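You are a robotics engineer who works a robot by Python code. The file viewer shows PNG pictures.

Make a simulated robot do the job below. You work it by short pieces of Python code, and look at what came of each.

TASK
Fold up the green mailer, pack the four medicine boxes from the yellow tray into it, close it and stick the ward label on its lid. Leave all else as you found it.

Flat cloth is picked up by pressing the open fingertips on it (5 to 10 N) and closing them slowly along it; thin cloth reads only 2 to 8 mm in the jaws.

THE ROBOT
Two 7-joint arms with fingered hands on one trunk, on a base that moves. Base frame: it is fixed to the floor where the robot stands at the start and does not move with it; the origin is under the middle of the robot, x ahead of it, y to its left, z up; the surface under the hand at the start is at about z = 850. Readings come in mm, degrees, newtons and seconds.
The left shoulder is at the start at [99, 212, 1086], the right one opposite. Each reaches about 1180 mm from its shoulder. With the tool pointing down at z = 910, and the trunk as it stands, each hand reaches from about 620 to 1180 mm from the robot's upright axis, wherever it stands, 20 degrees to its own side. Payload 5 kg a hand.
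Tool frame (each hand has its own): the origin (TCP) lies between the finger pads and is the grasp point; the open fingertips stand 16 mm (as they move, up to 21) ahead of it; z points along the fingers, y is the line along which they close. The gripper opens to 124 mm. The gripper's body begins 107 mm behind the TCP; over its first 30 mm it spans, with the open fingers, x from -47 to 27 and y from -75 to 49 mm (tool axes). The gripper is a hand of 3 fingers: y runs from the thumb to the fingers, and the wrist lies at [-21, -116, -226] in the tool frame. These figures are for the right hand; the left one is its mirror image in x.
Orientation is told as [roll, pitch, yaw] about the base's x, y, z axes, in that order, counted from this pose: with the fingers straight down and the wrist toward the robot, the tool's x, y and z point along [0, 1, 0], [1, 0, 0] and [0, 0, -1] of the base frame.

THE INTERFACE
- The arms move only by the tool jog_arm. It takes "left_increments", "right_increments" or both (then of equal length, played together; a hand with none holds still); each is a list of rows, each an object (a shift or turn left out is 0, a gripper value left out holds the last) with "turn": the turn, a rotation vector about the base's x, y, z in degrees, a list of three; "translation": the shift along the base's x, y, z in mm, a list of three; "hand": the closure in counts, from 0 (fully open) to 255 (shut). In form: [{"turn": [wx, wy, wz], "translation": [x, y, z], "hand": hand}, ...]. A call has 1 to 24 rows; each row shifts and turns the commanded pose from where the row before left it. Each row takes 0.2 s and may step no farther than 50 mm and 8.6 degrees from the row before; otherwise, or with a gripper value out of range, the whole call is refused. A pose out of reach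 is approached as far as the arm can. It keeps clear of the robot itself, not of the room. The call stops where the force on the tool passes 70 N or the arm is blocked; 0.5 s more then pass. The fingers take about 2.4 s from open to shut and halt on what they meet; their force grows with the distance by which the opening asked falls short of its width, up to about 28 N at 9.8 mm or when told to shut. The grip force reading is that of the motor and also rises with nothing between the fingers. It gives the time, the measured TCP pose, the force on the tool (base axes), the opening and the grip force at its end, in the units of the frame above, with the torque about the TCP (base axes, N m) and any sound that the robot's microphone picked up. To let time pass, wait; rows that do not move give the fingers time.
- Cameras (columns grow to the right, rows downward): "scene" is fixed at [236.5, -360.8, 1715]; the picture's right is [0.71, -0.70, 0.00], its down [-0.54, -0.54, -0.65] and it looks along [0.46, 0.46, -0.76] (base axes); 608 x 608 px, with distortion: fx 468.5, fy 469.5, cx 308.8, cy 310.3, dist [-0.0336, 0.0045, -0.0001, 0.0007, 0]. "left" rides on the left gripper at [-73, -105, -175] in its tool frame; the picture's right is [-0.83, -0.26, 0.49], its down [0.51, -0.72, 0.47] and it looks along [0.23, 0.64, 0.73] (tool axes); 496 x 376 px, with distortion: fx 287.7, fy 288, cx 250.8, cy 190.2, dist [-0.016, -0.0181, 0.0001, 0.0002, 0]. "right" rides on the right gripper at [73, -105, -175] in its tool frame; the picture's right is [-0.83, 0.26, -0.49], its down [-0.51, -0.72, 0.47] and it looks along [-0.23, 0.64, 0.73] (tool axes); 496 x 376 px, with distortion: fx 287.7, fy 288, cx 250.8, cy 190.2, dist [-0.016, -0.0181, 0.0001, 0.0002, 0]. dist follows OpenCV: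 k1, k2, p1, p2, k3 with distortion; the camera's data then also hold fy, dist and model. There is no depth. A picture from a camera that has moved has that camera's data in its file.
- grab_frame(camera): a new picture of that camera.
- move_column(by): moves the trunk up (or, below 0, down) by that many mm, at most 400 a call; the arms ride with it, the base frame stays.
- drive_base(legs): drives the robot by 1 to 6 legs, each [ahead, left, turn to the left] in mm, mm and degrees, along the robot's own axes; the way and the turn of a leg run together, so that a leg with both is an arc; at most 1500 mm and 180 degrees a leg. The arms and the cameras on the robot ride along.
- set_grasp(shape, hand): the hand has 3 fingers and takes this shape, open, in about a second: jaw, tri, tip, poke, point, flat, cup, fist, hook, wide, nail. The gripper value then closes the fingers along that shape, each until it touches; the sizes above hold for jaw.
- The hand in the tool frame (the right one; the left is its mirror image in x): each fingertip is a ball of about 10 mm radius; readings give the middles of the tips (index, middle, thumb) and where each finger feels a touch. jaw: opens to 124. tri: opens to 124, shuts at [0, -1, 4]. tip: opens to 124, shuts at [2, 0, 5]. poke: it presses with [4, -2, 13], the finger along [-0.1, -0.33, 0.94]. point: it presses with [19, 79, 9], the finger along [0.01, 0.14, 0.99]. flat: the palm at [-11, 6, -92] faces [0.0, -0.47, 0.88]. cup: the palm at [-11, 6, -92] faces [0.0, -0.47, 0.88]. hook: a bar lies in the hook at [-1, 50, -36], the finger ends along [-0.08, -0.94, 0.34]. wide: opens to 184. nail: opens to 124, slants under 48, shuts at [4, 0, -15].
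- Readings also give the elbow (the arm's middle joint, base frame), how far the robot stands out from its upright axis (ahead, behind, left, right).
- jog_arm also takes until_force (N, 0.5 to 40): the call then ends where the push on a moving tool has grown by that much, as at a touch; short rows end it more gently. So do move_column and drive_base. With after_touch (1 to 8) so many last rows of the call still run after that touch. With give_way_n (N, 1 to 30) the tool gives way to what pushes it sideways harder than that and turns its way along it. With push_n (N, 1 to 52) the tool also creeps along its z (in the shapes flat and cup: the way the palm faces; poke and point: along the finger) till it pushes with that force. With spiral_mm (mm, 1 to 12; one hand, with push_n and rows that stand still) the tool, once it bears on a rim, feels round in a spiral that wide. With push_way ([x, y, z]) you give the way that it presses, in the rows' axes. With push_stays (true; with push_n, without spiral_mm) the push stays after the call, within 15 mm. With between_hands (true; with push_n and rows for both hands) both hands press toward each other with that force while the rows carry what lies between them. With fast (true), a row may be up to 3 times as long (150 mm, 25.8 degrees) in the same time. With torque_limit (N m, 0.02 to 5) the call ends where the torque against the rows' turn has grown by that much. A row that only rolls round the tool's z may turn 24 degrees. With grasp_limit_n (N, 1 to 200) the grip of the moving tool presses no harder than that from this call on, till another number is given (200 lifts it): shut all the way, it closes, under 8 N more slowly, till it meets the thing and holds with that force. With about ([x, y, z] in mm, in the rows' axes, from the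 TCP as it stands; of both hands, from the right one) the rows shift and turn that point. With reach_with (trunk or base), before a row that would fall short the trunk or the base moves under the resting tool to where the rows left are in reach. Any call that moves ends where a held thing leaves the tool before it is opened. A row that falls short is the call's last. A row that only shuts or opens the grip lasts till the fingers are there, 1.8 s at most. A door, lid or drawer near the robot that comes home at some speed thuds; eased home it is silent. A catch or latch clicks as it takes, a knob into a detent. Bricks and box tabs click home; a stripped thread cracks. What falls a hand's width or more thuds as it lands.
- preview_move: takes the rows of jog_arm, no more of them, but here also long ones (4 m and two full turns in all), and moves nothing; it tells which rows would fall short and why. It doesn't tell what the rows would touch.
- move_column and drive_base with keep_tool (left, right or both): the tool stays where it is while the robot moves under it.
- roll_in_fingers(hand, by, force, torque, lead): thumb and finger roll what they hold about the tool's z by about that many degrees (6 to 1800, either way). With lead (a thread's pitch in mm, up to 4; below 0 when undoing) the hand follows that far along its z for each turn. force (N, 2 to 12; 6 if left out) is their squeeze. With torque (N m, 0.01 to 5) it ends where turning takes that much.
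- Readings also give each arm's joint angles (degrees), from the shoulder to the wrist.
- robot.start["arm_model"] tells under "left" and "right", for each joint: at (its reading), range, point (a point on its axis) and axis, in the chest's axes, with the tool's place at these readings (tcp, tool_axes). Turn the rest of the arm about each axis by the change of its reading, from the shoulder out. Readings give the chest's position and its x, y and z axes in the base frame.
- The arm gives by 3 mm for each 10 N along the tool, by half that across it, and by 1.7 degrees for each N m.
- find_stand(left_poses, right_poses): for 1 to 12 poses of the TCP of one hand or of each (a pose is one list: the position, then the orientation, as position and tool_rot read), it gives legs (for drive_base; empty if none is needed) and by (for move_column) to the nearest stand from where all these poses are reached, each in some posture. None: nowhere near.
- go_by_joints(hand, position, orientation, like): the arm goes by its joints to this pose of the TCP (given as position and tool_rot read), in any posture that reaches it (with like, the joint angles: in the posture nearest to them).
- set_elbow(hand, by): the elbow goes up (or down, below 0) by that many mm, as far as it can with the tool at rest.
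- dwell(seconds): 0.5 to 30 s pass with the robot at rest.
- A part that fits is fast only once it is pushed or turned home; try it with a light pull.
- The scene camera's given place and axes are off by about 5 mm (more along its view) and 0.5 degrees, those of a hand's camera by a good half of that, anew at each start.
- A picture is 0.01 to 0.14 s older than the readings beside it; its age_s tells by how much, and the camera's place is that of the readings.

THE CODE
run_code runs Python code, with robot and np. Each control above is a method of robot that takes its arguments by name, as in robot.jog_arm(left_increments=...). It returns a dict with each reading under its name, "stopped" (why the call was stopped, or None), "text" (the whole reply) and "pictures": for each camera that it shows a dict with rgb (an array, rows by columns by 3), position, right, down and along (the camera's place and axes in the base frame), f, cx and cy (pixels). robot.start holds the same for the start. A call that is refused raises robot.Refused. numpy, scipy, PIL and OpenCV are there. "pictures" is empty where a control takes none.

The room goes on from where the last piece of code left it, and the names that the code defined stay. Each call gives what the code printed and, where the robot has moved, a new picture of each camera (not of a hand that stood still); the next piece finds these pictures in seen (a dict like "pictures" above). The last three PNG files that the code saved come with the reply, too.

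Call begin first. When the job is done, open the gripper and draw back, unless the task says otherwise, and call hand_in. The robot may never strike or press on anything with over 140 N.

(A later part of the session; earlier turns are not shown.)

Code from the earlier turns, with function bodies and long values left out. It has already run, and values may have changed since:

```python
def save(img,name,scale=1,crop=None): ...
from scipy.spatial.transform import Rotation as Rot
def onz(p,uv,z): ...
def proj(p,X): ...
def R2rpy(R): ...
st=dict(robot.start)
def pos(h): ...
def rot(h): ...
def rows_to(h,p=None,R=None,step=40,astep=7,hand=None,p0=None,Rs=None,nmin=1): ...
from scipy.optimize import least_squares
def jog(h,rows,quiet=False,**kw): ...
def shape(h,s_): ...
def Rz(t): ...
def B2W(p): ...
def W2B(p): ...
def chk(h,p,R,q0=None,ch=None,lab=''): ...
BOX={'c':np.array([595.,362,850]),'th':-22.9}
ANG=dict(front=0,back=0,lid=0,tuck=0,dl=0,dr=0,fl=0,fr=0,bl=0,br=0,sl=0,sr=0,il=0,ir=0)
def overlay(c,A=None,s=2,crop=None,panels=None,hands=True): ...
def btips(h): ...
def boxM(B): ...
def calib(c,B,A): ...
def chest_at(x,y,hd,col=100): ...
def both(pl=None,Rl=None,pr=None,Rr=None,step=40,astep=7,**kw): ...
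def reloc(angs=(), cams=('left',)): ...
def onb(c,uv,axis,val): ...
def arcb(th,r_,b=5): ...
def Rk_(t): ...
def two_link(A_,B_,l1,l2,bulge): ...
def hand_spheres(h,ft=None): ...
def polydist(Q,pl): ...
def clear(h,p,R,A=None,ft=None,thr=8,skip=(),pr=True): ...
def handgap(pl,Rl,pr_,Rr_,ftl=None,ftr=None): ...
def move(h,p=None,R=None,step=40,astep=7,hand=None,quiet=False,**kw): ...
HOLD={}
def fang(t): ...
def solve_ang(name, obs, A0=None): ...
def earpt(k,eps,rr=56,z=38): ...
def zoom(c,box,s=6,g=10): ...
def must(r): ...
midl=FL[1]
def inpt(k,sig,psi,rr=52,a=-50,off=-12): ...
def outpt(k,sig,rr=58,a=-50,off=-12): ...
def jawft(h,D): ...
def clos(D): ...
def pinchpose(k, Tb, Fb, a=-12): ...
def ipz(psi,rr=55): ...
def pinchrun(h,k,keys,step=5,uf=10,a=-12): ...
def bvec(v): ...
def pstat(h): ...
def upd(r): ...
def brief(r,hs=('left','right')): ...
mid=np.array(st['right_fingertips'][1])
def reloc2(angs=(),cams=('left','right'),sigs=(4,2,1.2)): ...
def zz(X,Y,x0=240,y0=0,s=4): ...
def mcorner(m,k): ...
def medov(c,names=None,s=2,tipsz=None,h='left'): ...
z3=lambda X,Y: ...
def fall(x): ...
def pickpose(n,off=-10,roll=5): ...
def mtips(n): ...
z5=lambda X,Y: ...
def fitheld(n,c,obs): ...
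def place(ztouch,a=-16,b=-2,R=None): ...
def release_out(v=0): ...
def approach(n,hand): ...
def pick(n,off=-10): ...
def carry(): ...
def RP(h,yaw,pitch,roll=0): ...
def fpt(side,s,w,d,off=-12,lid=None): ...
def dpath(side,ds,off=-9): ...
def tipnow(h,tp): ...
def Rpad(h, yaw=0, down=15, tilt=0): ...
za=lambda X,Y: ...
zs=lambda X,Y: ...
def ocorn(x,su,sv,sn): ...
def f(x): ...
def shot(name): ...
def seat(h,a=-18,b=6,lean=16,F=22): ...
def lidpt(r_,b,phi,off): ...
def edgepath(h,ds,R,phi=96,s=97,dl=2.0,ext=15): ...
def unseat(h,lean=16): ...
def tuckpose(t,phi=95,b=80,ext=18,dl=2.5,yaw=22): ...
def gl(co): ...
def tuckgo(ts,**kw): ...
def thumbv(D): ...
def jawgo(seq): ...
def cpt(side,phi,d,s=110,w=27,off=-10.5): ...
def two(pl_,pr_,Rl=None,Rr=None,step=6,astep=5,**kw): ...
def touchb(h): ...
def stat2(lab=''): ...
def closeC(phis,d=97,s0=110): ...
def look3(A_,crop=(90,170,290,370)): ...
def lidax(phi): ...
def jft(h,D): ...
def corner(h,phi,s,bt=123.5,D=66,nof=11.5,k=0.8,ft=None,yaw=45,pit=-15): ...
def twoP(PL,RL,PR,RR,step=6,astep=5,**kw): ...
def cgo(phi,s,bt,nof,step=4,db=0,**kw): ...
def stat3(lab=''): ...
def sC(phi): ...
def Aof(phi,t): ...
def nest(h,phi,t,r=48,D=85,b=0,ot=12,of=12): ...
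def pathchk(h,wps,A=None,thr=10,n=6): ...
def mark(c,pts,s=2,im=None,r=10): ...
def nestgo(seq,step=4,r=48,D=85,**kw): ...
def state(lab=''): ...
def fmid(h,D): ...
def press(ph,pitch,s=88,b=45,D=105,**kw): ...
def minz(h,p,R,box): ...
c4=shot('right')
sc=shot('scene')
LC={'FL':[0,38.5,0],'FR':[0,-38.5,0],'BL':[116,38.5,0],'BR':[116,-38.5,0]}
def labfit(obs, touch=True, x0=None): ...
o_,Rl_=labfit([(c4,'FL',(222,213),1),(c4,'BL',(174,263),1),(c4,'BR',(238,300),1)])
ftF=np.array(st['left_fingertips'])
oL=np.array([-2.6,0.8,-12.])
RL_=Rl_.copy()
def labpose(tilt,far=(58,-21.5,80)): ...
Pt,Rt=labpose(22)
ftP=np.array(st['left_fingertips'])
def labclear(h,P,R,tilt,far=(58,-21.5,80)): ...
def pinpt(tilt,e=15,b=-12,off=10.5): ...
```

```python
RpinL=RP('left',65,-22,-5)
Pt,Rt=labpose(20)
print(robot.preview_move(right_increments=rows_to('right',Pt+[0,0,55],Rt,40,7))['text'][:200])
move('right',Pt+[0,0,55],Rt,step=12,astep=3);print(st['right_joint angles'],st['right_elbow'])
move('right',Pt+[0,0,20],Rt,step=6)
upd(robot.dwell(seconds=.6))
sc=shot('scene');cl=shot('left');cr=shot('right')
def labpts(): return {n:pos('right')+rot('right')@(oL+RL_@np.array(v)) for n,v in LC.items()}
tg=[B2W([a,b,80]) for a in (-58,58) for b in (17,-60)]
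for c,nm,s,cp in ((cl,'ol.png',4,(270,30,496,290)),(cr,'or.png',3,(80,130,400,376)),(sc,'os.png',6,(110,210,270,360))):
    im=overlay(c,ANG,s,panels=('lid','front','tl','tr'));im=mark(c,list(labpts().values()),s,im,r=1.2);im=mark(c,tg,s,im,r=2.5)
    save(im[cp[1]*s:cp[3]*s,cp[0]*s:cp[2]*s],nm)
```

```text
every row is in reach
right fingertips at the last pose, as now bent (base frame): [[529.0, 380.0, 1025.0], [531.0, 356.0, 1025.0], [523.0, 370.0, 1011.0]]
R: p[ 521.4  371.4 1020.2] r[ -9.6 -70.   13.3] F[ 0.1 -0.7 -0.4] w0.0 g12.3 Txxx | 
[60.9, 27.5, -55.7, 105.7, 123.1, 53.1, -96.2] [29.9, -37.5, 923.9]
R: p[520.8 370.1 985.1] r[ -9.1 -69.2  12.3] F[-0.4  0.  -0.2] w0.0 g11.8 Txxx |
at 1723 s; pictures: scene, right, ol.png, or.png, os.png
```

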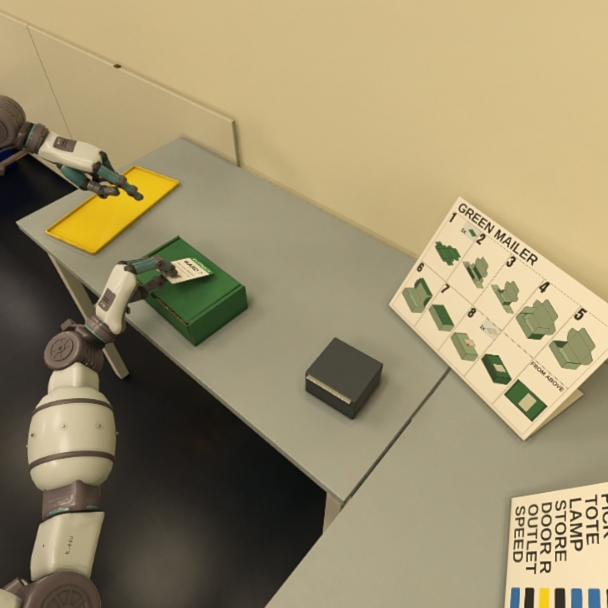

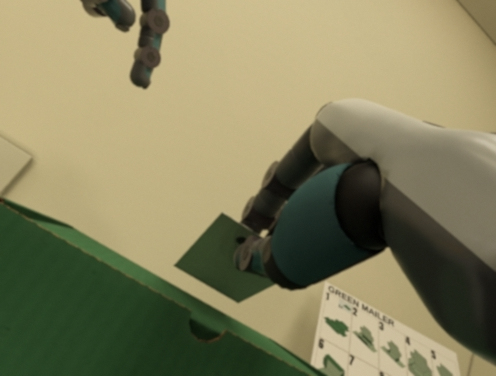

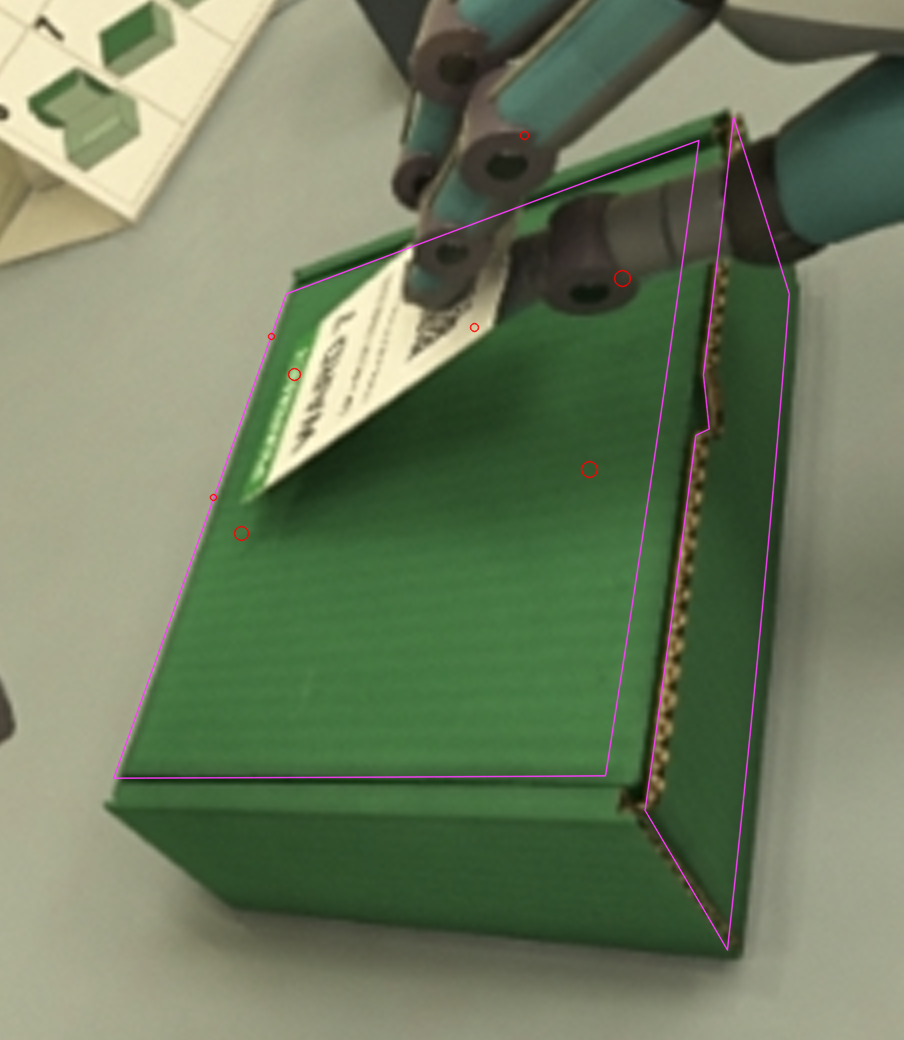

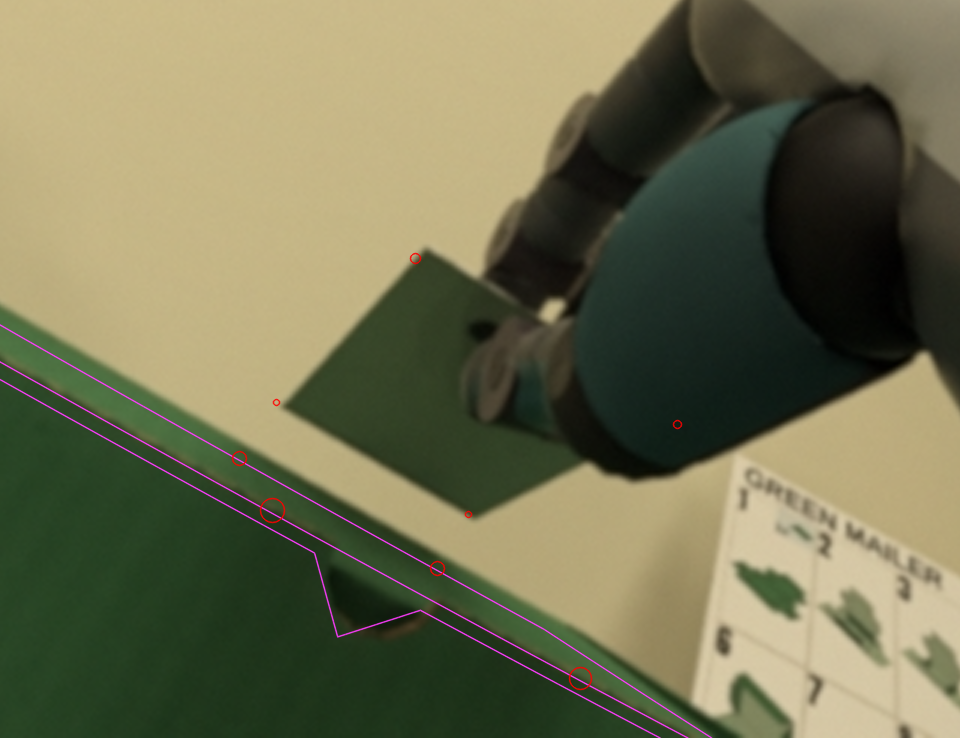

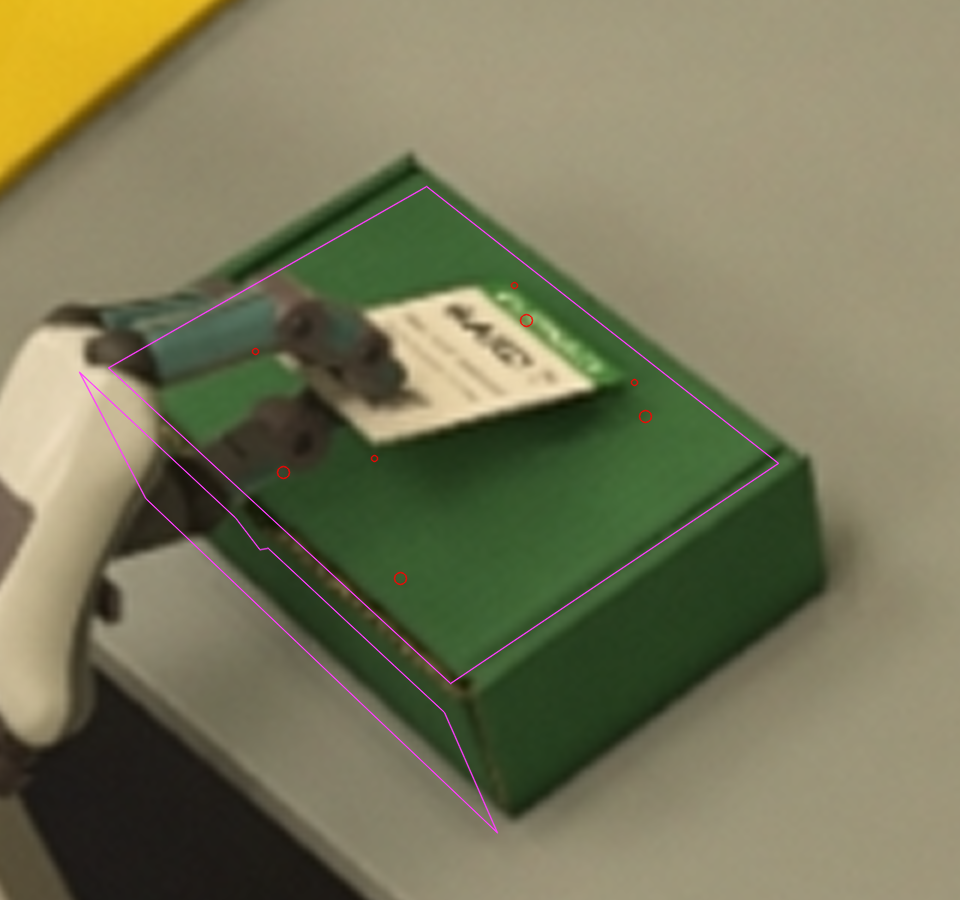

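```python
def px(u,v,s,cp): return (cp[0]+(u+.5)/s-.5,cp[1]+(v+.5)/s-.5)
cpl=(270,30);cpr=(80,130);cps=(110,210)
o3,Rl3=labfit([(cr,'FL',px(426,248,3,cpr),1),(cr,'BL',px(282,406,3,cpr),1),(cr,'BR',px(474,519,3,cpr),1),(cl,'BL',px(241,504,4,cpl),1),(cl,'FL',px(493,327,4,cpl),1),(cl,'BR',px(300,345,4,cpl),.3)])
print({n:W2B(pos('right')+rot('right')@(o3+Rl3@np.array(v))).round(1).tolist() for n,v in LC.items()})
for nm,uv,z in (('sideL back',(105,803),81),('sideL front',(622,820),81),('lid FL',(641,783),80),('lid BL',(115,779),80),('sideR back',(295,272),81),('sideR front',(728,112),81),('front wall L',(655,805),79.4),('front wall R',(740,120),79.4),('notch L',(706,437),79.4),('notch R',(715,370),79.4),('base FL',(741,958),0),('base BL',(230,907),0)):
    print(nm,W2B(onz(cl,px(*uv,4,cpl),850+z)).round(1))
```

```text
[ -1.7   0.5 -18.5   1.5  -1.2   3.2] [-1.1 -0.  -2.1  0.9  0.3  0.3 -1.8 -2.   0.6 -2.  -0.7 -1.   0.1  0.2 -1.3]
{'FL': [502.8, 406.1, 992.0], 'FR': [504.9, 329.2, 992.9], 'BL': [610.3, 408.5, 948.6], 'BR': [612.4, 331.6, 949.4]}
{'FL': [-58.1, 18.1, 142.0], 'FR': [-59.0, -58.9, 142.9], 'BL': [49.4, 16.4, 98.6], 'BR': [48.6, -60.6, 99.4]}
sideL back [ 75.7 125.8  81. ]
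sideL front [-80.  126.5  81. ]
lid FL [-82.5 116.5  80. ]
lid BL [ 76.1 116.3  80. ]
sideR back [  75.2 -123.8   81. ]
sideR front [ -82.7 -124.1   81. ]
front wall L [-85.8 121.7  79.4]
front wall R [ -85.9 -120.    79.4]
notch L [-86.4  12.5  79.4]
notch R [-86.7 -11.6  79.4]
base FL [-82.  124.4   0. ]
base BL [ 79.1 125.    0. ]
at 1723 s; pictures: none, as the robot has not moved
```

```python
Rt=rot('right')
move('right',pos('right')+bvec([6,0,-10]),Rt,step=3,until_force=3)
for dz in (-7,-4):
    move('right',pos('right')+bvec([0,0,dz]),Rt,step=2,until_force=3)
    upd(robot.dwell(seconds=.6));print(st['right_mean force'],btips('right').round(1).tolist(),st['right_touch'])
sc=shot('scene');cl=shot('left');cr=shot('right')
tg=[B2W([a-2.3,b+.7,80]) for a in (-58,58) for b in (17,-60)]
for c,nm,s,cp in ((cl,'ol.png',4,(270,30,496,290)),(cr,'or.png',3,(80,130,400,376)),(sc,'os.png',6,(110,210,270,360))):
    im=mark(c,tg,s,r=2.5)
    save(im[cp[1]*s:cp[3]*s,cp[0]*s:cp[2]*s],nm)
```

```text
R: p[526.4 369.7 975.3] r[ -9.1 -69.2  12.3] F[-0.3  0.6 -0.2] w0.0 g11.4 Txxx | 
R: p[526.4 370.  968.1] r[ -9.2 -69.2  12.4] F[-0.4 -0.2 -0.1] w0.0 g11.8 Txxx | 
[0.31, -0.25, 0.04] [[-29.8, -10.2, 124.0], [-28.8, -34.1, 124.3], [-34.5, -19.2, 109.1]] [[8.5, 1.1, 3.8], [-14.9, -0.2, 3.2], [0.3, -0.2, 3.5]]
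R: p[527.6 371.5 964.7] r[ -9.1 -69.3  12.3] F[0.3 0.5 1. ] w0.0 g12.0 Txxx | 
[-0.1, -0.01, 0.16] [[-28.5, -8.9, 120.5], [-27.4, -32.8, 120.8], [-33.1, -17.9, 105.6]] [[8.1, 0.7, 3.6], [-14.7, 0.5, 4.6], [0.4, 0.0, 3.0]]
at 1727 s; pictures: scene, right, ol.png, or.png, os.png
```

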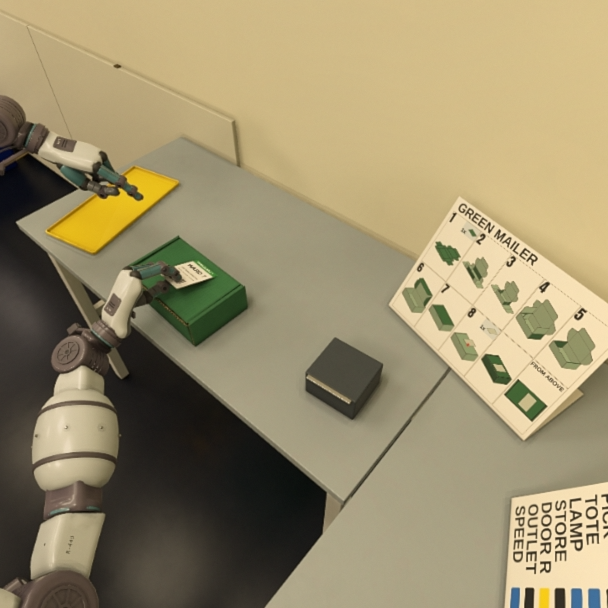

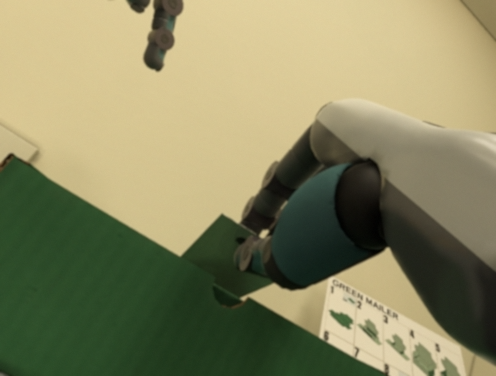

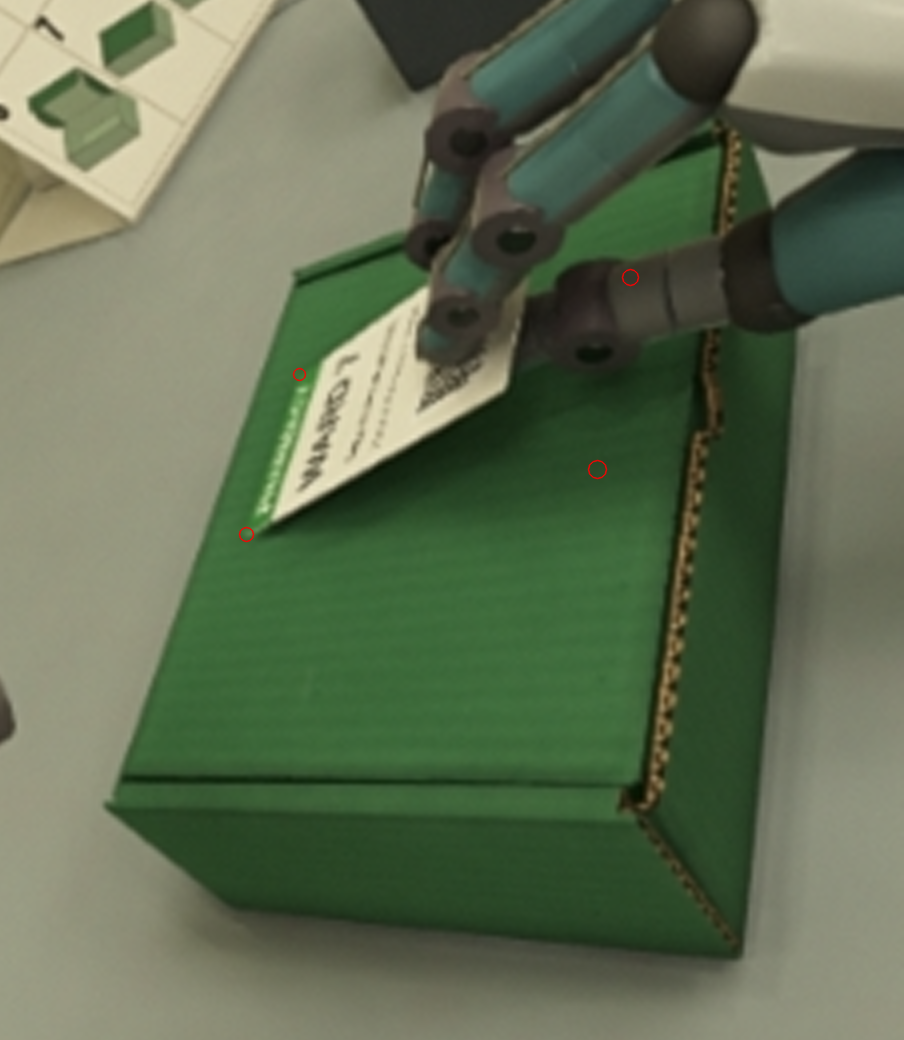

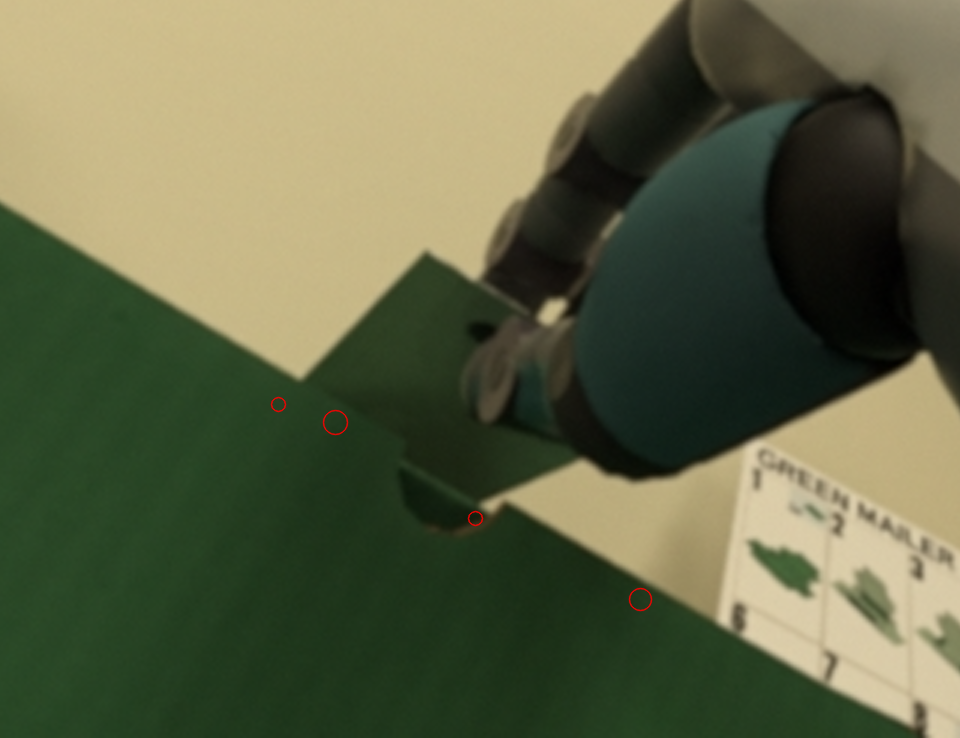

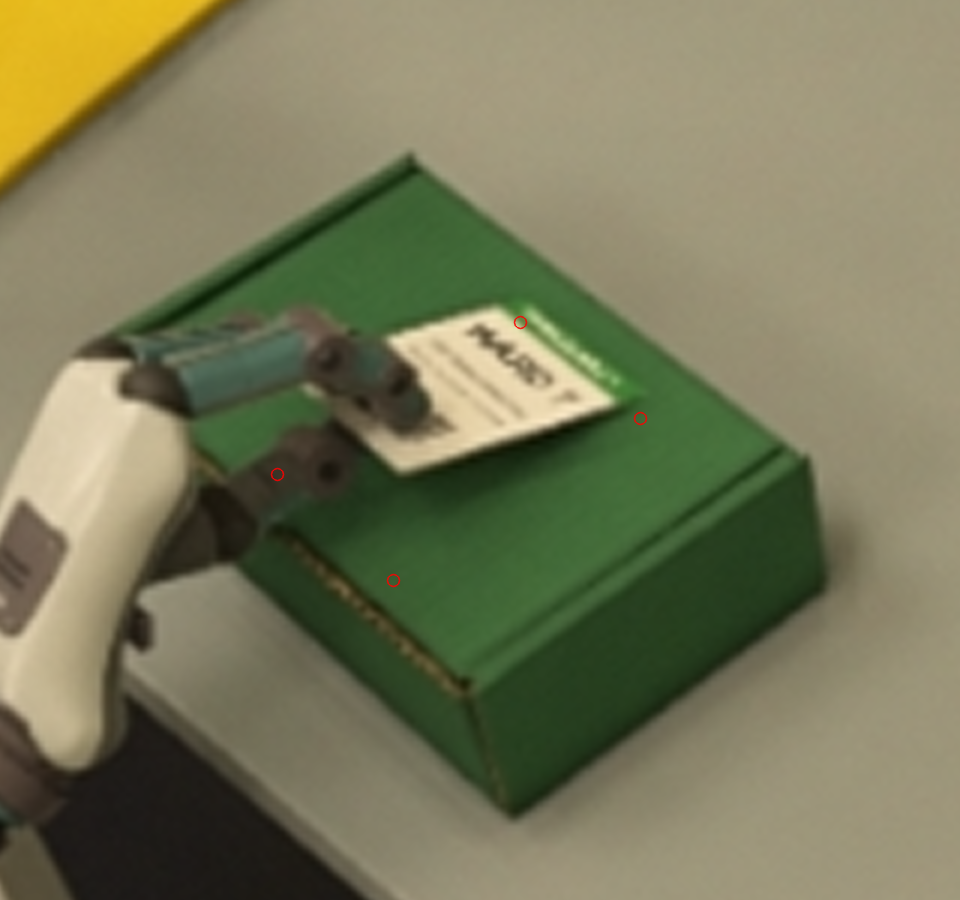

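```python
move('right',pos('right')+bvec([3,0,-6]),Rt,step=1.5,until_force=2.5)
upd(robot.dwell(seconds=.6));print(st['right_mean force'],btips('right').round(1).tolist())
pinz=btips('right')[2][2]+8-80;tilt=np.degrees(np.arcsin(pinz/96));print('tilt',tilt)
pb=pinpt(tilt,e=16,b=-15)+[-1.5,0,0];print(pb)
wl=[(B2W(pb+[0,60,70])-RpinL@ftP[0],RpinL),(B2W(pb+[0,0,30])-RpinL@ftP[0],RpinL),(B2W(pb+[0,0,10])-RpinL@ftP[0],RpinL)]
o=pathchk('left',wl,ANG,thr=12);print([handgap(p,R,pos('right'),rot('right')) for p,R in wl],labclear('left',*wl[-1],tilt))
for p,R in wl: move('left',p,R,step=12 if p is not wl[-1][0] else 5,astep=4)
state('over')
```

```text
R: p[530.  369.8 959. ] r[ -9.2 -69.3  12.4] F[-0.1 -0.3 -0.6] w0.0 g12.2 Txxx | 
[-0.42, -0.22, 0.34] [[-26.3, -10.3, 114.7], [-25.3, -34.2, 115.0], [-30.9, -19.3, 99.8]]
tilt 16.850593859338638
[ 44.2 -15.   94.7]
left path {}
[(82, 'indexT', 'indexT'), (46, 'thumbT', 'indexT'), (41, 'thumbT', 'indexT')] {'thumbT': 20, 'indexT': 9}
L: p[588.4 507.1 985. ] r[ -4.8 -21.8 -63.3] F[0.  0.7 0.3] w0.2 g0.0 | 
L: p[589.6 447.7 944. ] r[ -5.2 -22.5 -62.6] F[ 0.3 -0.5 -0.8] w0.2 g0.0 | 
L: p[592.7 449.6 925. ] r[ -4.8 -21.8 -62.8] F[ 0.7 -0.2 -0.2] w0.2 g0.0 | 
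over l F [-0.1  0.1 -0. ] tips [[46.2, -14.0, 105.0], [37.0, 95.9, 134.2], [23.9, 30.4, 120.8]] touch [None, None, None]
over r F [-0.3 -0.1  0.3] tips [[-25.7, -10.9, 114.0], [-25.1, -35.1, 115.1], [-30.8, -19.3, 99.9]] touch [[-27.0, -10.0, 107.0], [-25.0, -35.0, 107.0], [-29.0, -19.0, 108.0]]
at 1735 s; pictures: scene, right, left
```

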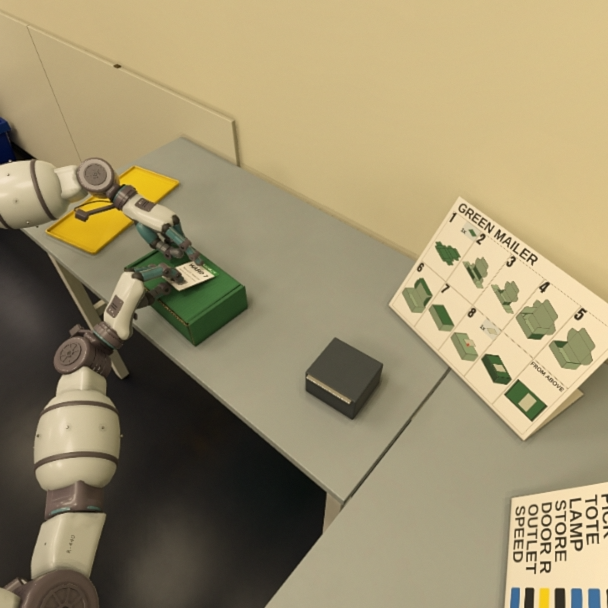

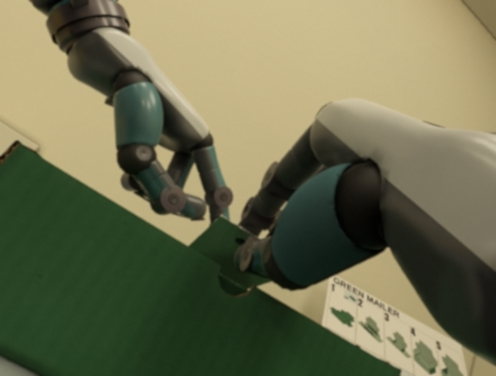

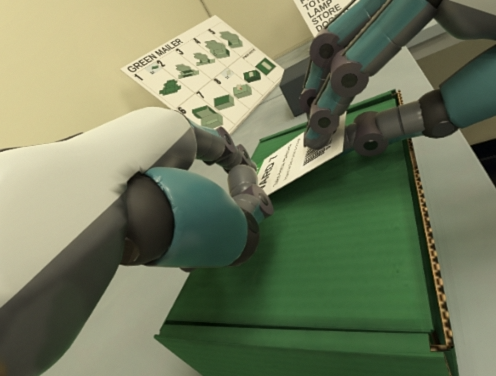

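```python
move('left',pos('left')+bvec([-3.5,0,-5]),RpinL,step=2,until_force=2)
r=jog('left',[{'translation':[0,0,-1.0]}]*10,until_force=2)
state('touch')
r=upd(robot.jog_arm(left_increments=[{'translation':[0,0,0]}]*6,push_n=3,push_way=[0,0,-1],push_stays=True));brief(r)
state('pin');print([ (k,r[k]) for k in r if 'press' in k])
```

```text
L: p[587.9 448.6 920. ] r[ -4.8 -21.8 -62.8] F[-0.2  0.  -0.8] w0.2 g0.1 | 
L: p[588.7 449.4 914.1] r[ -5.  -21.9 -62.7] F[ 0.6 -1.7  0. ] w119.0 g0.1 Tx-- |  STOP:stopped in row 7 (left hand): the force on the tool changed by as much as was asked; the c
touch l F [0.8 0.1 1. ] tips [[43.5, -15.3, 95.0], [33.2, 96.2, 123.6], [20.3, 30.7, 110.4]] touch [[40.0, -16.0, 87.0], None, None]
touch r F [-0.5 -0.3  0.2] tips [[-25.9, -10.7, 114.0], [-25.3, -35.0, 115.1], [-31.0, -19.2, 99.9]] touch [[-28.0, -9.0, 108.0], [-27.0, -35.0, 107.0], [-30.0, -20.0, 109.0]]
L: p[588.6 449.4 913.7] r[ -4.9 -22.1 -62.7] F[-0.1 -0.6  3. ] w119.0 g0.0 Tx-- | R: p[529.8 370.  958.8] r[ -9.1 -69.3  12.3] F[0.2 0.7 0.6] w0.0 g12.0 Txxx | 
pin l F [ 0.4 -0.5  2.5] tips [[42.6, -14.8, 93.9], [32.9, 96.3, 122.9], [19.9, 30.7, 109.8]] touch [[41.0, -14.0, 86.0], None, None]
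pin r F [-0.  -0.3 -0.7] tips [[-25.9, -10.7, 114.0], [-25.6, -34.2, 114.4], [-32.6, -18.9, 99.4]] touch [[-28.0, -10.0, 108.0], [-28.0, -34.0, 107.0], [-30.0, -20.0, 108.0]]
[('left_still pressing with', 3)]
at 1741 s; pictures: scene, left
```

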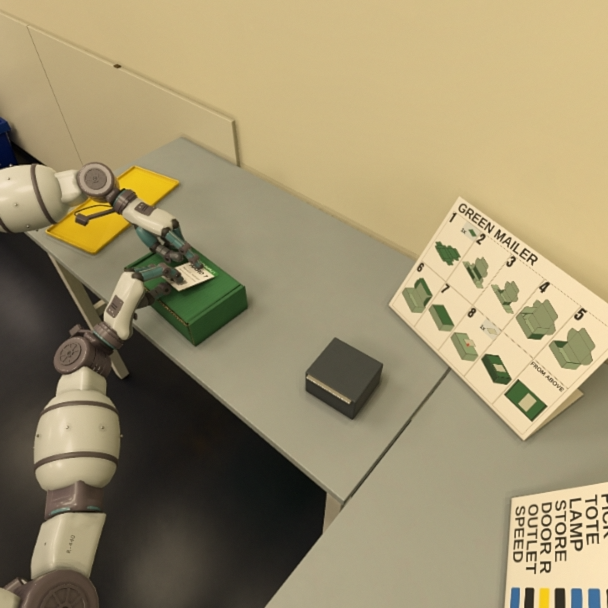

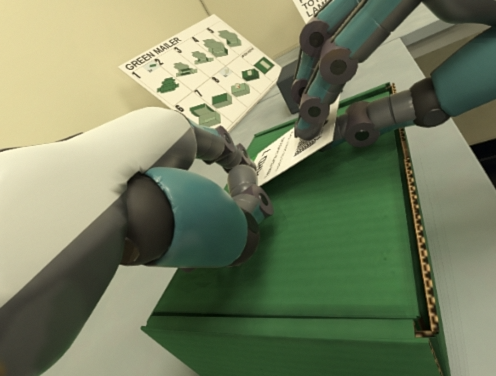

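```python
HOLD['right']=False
r=jog('right',[{'translation':[0,0,1.0],'hand':clos(28)},{'translation':[0,0,1.0],'hand':clos(32)},{'translation':[0,0,1.0],'hand':clos(36)},{'hand':clos(36)},{'hand':clos(36)}])
state('opened')
cl=shot('left');save(zoom(cl,(220,60,440,260),4),'o1.png')
r=jog('right',[{'translation':bvec([-2,0,0]).tolist()}]*8,until_force=4);state('16')
cl=shot('left');save(zoom(cl,(220,60,440,260),4),'o2.png')
```

```text
R: p[530.3 369.8 962.7] r[ -9.1 -69.2  12.3] F[1.6 0.2 2.4] w17.2 g0.0 T--x | 
opened l F [ 0.4 -0.2  2. ] tips [[42.0, -14.4, 94.0], [33.3, 95.7, 122.5], [20.2, 30.2, 109.6]] touch [[41.0, -15.0, 86.0], None, None]
opened r F [1.2 0.1 1.7] tips [[-23.5, -10.9, 124.2], [-21.9, -34.9, 125.8], [-35.8, -20.8, 90.9]] touch [None, None, [-79.0, -20.0, 79.0]]
R: p[513.9 369.  961.8] r[ -9.1 -69.2  12.4] F[ 0.9 -0.6 -0.2] w15.1 g0.1 T--x | 
16 l F [-0.2  0.1  3.2] tips [[42.1, -14.2, 92.9], [33.1, 96.4, 121.6], [20.0, 30.9, 108.5]] touch [[41.0, -14.0, 85.0], None, None]
16 r F [ 0.1 -0.2 -0.3] tips [[-39.4, -10.5, 125.9], [-37.8, -34.5, 127.5], [-52.6, -20.7, 94.0]] touch [None, None, [-48.0, -21.0, 102.0]]
at 1746 s; pictures: scene, right, o1.png, o2.png
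```

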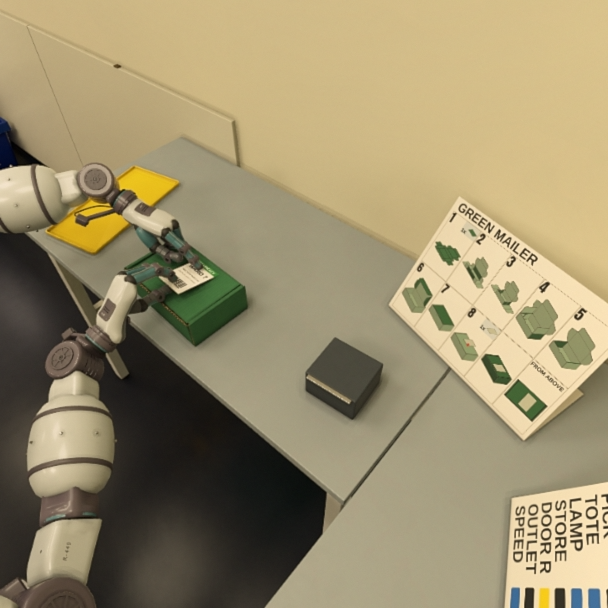

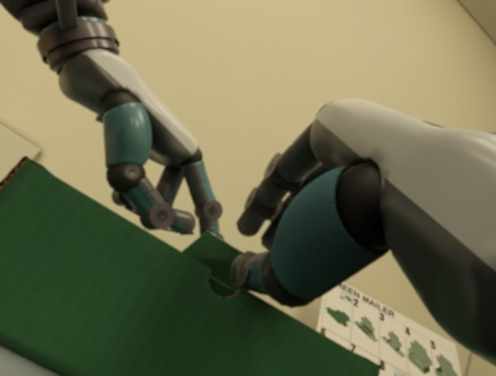

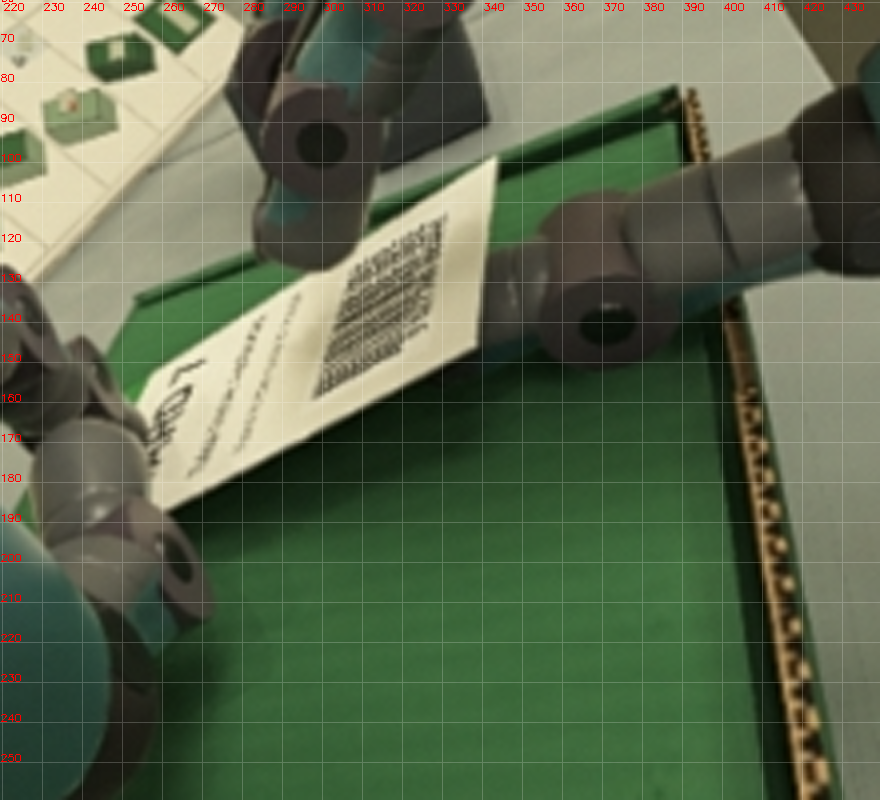

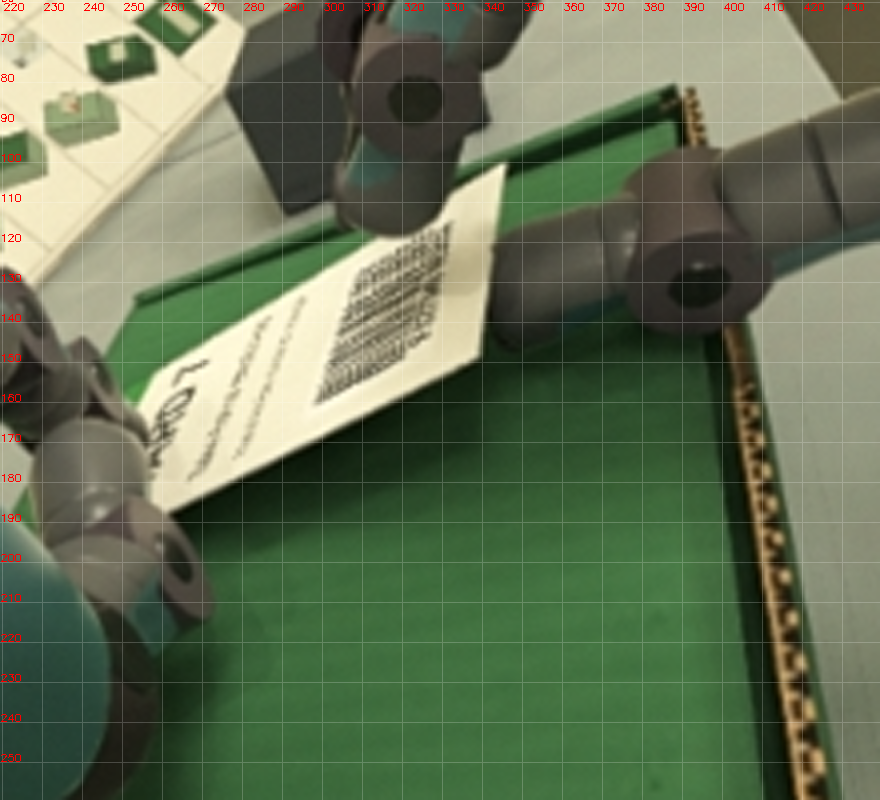

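```python
st.pop('heard',None)
r=jog('right',[{'translation':bvec([-1.2,0,-0.1]).tolist()}]*16,until_force=4);print(r.get('heard'));state('35')
r=jog('right',[{'translation':bvec([-4,0,1.5]).tolist()}]*12,until_force=4);print(r.get('heard'));state('out')
cl=shot('left');save(zoom(cl,(220,60,440,260),4),'o1.png');sc=shot('scene');save(zoom(sc,(110,210,270,360),6),'os.png')
```

```text
R: p[494.4 369.1 959.2] r[ -9.1 -69.2  12.4] F[ 0.  -0.6 -0.3] w15.1 g0.0 | 
None
35 l F [-0.3  0.6  2.8] tips [[42.3, -16.6, 86.9], [33.1, 95.4, 114.9], [20.2, 29.8, 101.9]] touch [[43.0, -15.0, 79.0], None, None]
35 r F [-0.2  0.  -0.1] tips [[-58.5, -9.6, 123.1], [-56.9, -33.6, 124.7], [-71.7, -19.9, 91.2]] touch [None, None, None]
R: p[446.3 368.  977.7] r[ -9.1 -69.2  12.4] F[0.3 0.6 0.9] w15.1 g0.1 | 
None
out l F [ 0.6 -0.8  2.9] tips [[42.4, -15.4, 88.0], [31.4, 95.3, 116.3], [18.4, 29.7, 103.2]] touch [[41.0, -15.0, 81.0], None, None]
out r F [ 0.   0.1 -0.1] tips [[-106.8, -8.8, 141.7], [-105.2, -32.8, 143.3], [-120.0, -19.1, 109.8]] touch [None, None, None]
at 1754 s; pictures: scene, right, left, o1.png, os.png
```

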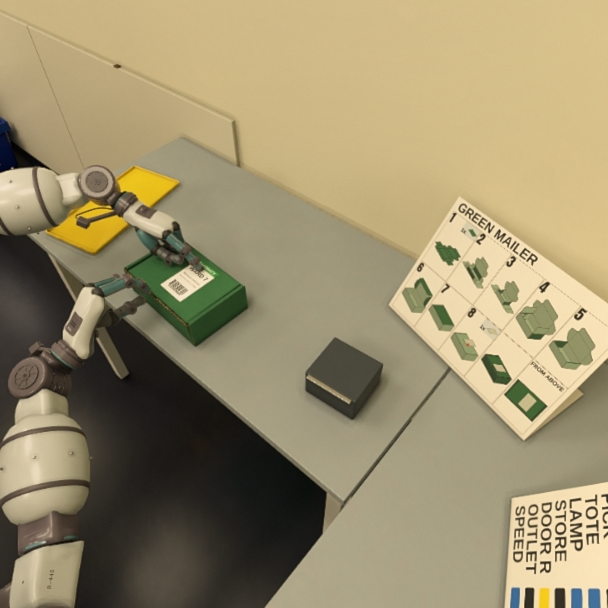

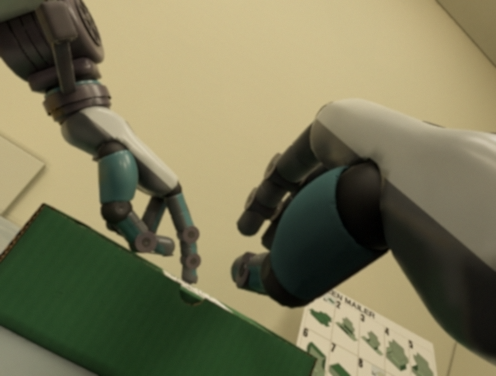

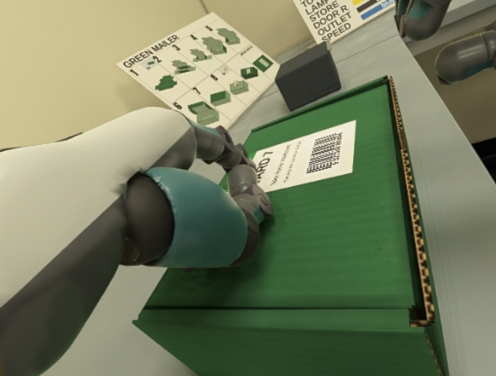

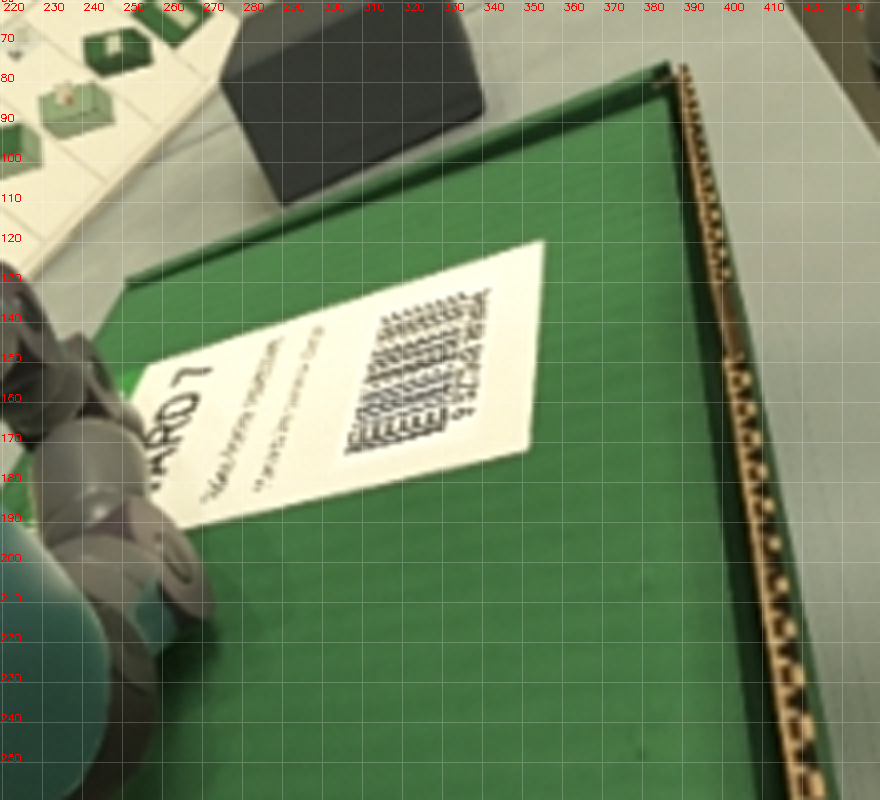

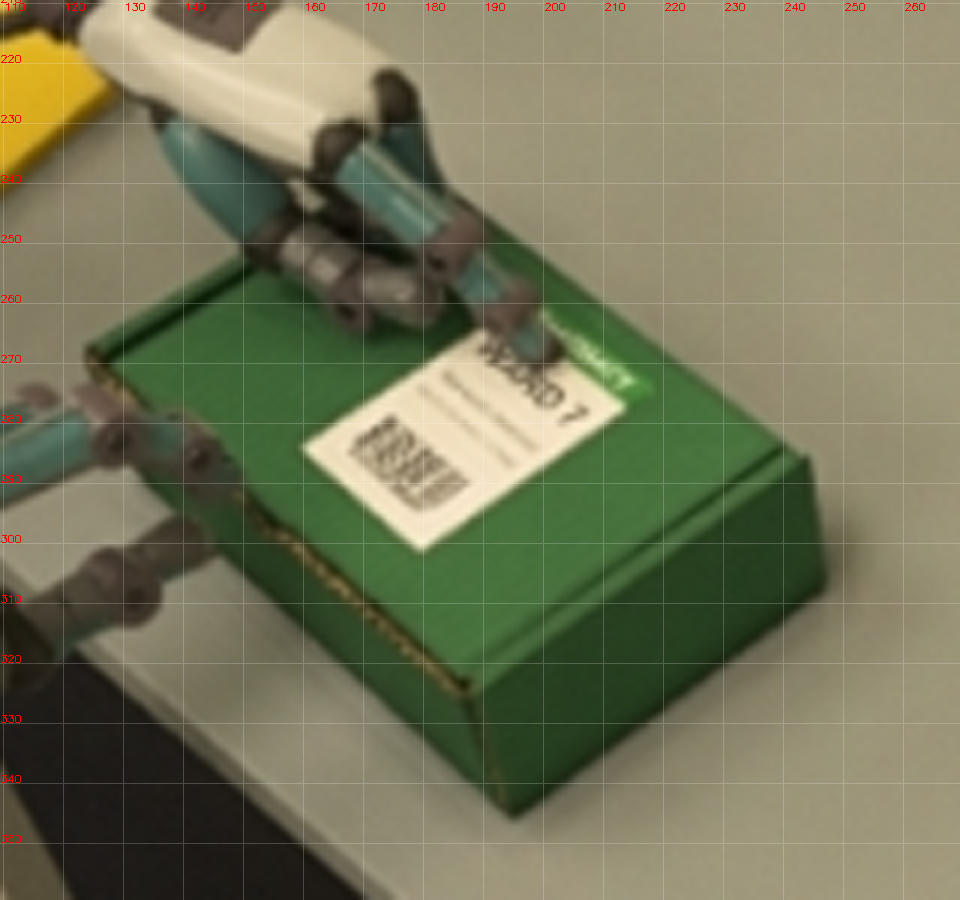

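```python
move('right',pos('right')+bvec([-30,-30,10]),step=10)
move('right',pos('right')+bvec([0,-130,20]),step=15)
def presshere(F=9,n=8):
    r=upd(robot.jog_arm(left_increments=[{'translation':[0,0,0]}]*n,push_n=F,push_way=[0,0,-1]))
    print('F',r.get('left_mean force'),btips('left')[0].round(1),[x is not None for x in (r.get('left_touch') or [])],r.get('heard'),r['stopped'])
presshere()
Rq=RP('left',60,-17,-3)
for a,b in ((0,-22),(-44,-22),(-46,-48),(0,-48),(44,-48),(44,4),(0,4),(-46,4)):
    move('left',pos('left')+[0,0,13],step=5,quiet=True)
    move('left',B2W([a,b,99])-Rq@ftP[0],Rq,step=10,astep=3,quiet=True)
    move('left',B2W([a,b,92])-Rq@ftP[0],Rq,step=3,quiet=True,until_force=3)
    jog('left',[{'translation':[0,0,-1.0]}]*8,quiet=True,until_force=3)
    presshere()
move('left',pos('left')+[0,0,25],step=5)
cl=shot('left');save(cl['rgb'],'o1.png',2);sc=shot('scene');save(zoom(sc,(110,210,270,360),6),'os.png')
```

```text
R: p[416.9 334.4 987. ] r[ -9.1 -69.2  12.4] F[0.2 0.2 0.8] w15.1 g0.1 | 
R: p[ 422.1  205.8 1007.3] r[ -9.1 -69.2  12.4] F[-0.5  0.7  0.4] w15.1 g0.1 | 
F [-0.79, 0.77, 6.51] [ 42.3 -14.6  87.2] [True, False, True] None None
L: p[540.3 440.9 913.7] r[ -3.  -17.  -57.9] F[-1.  -0.4  1.3] w0.2 g0.2 Tx-- |  STOP:stopped in row 8 (left hand): the force on the tool changed by as much as was asked; the c
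F [-0.34, 0.73, 6.32] [  0.4 -21.3  85.8] [True, False, False] None None
F [0.14, 1.36, 6.58] [-44.3 -24.   83.7] [True, False, False] None None
F [-0.01, 0.94, 6.1] [-46.1 -50.1  84.5] [True, False, False] None None
F [-0.65, 0.84, 7.04] [  0.8 -49.5  86.3] [True, False, False] None None
L: p[583.7 417.4 913.7] r[ -3.2 -17.6 -57.7] F[-0.4  1.   2.3] w0.0 g0.0 Tx-- |  STOP:stopped in row 8 (left hand): the force on the tool changed by as much as was asked; the c
F [-0.48, 1.84, 6.23] [ 45.5 -48.4  87.4] [True, False, False] None None
L: p[581.8 468.6 913.6] r[ -3.  -17.2 -58.3] F[-0.3 -0.1  3.4] w0.0 g0.1 Tx-- |  STOP:stopped in row 8 (left hand): the force on the tool changed by as much as was asked; the c
F [0.07, 0.84, 6.82] [44.2  2.6 87.3] [True, False, False] None None
L: p[538.1 465.4 913.3] r[ -3.  -17.7 -57.9] F[ 0.7 -0.6  2.6] w0.1 g0.0 Tx-- |  STOP:stopped in row 8 (left hand): the force on the tool changed by as much as was asked; the c
F [-0.15, 1.25, 6.47] [-0.5  3.8 87.1] [True, False, False] None None
F [-0.48, 1.72, 6.02] [-44.4   3.7  84.8] [True, False, False] None None
L: p[490.8 464.1 927.1] r[ -2.9 -17.1 -57.7] F[ 0.2  0.  -0.4] w119.2 g0.1 |
at 1822 s; pictures: scene, right, left, o1.png, os.png
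```

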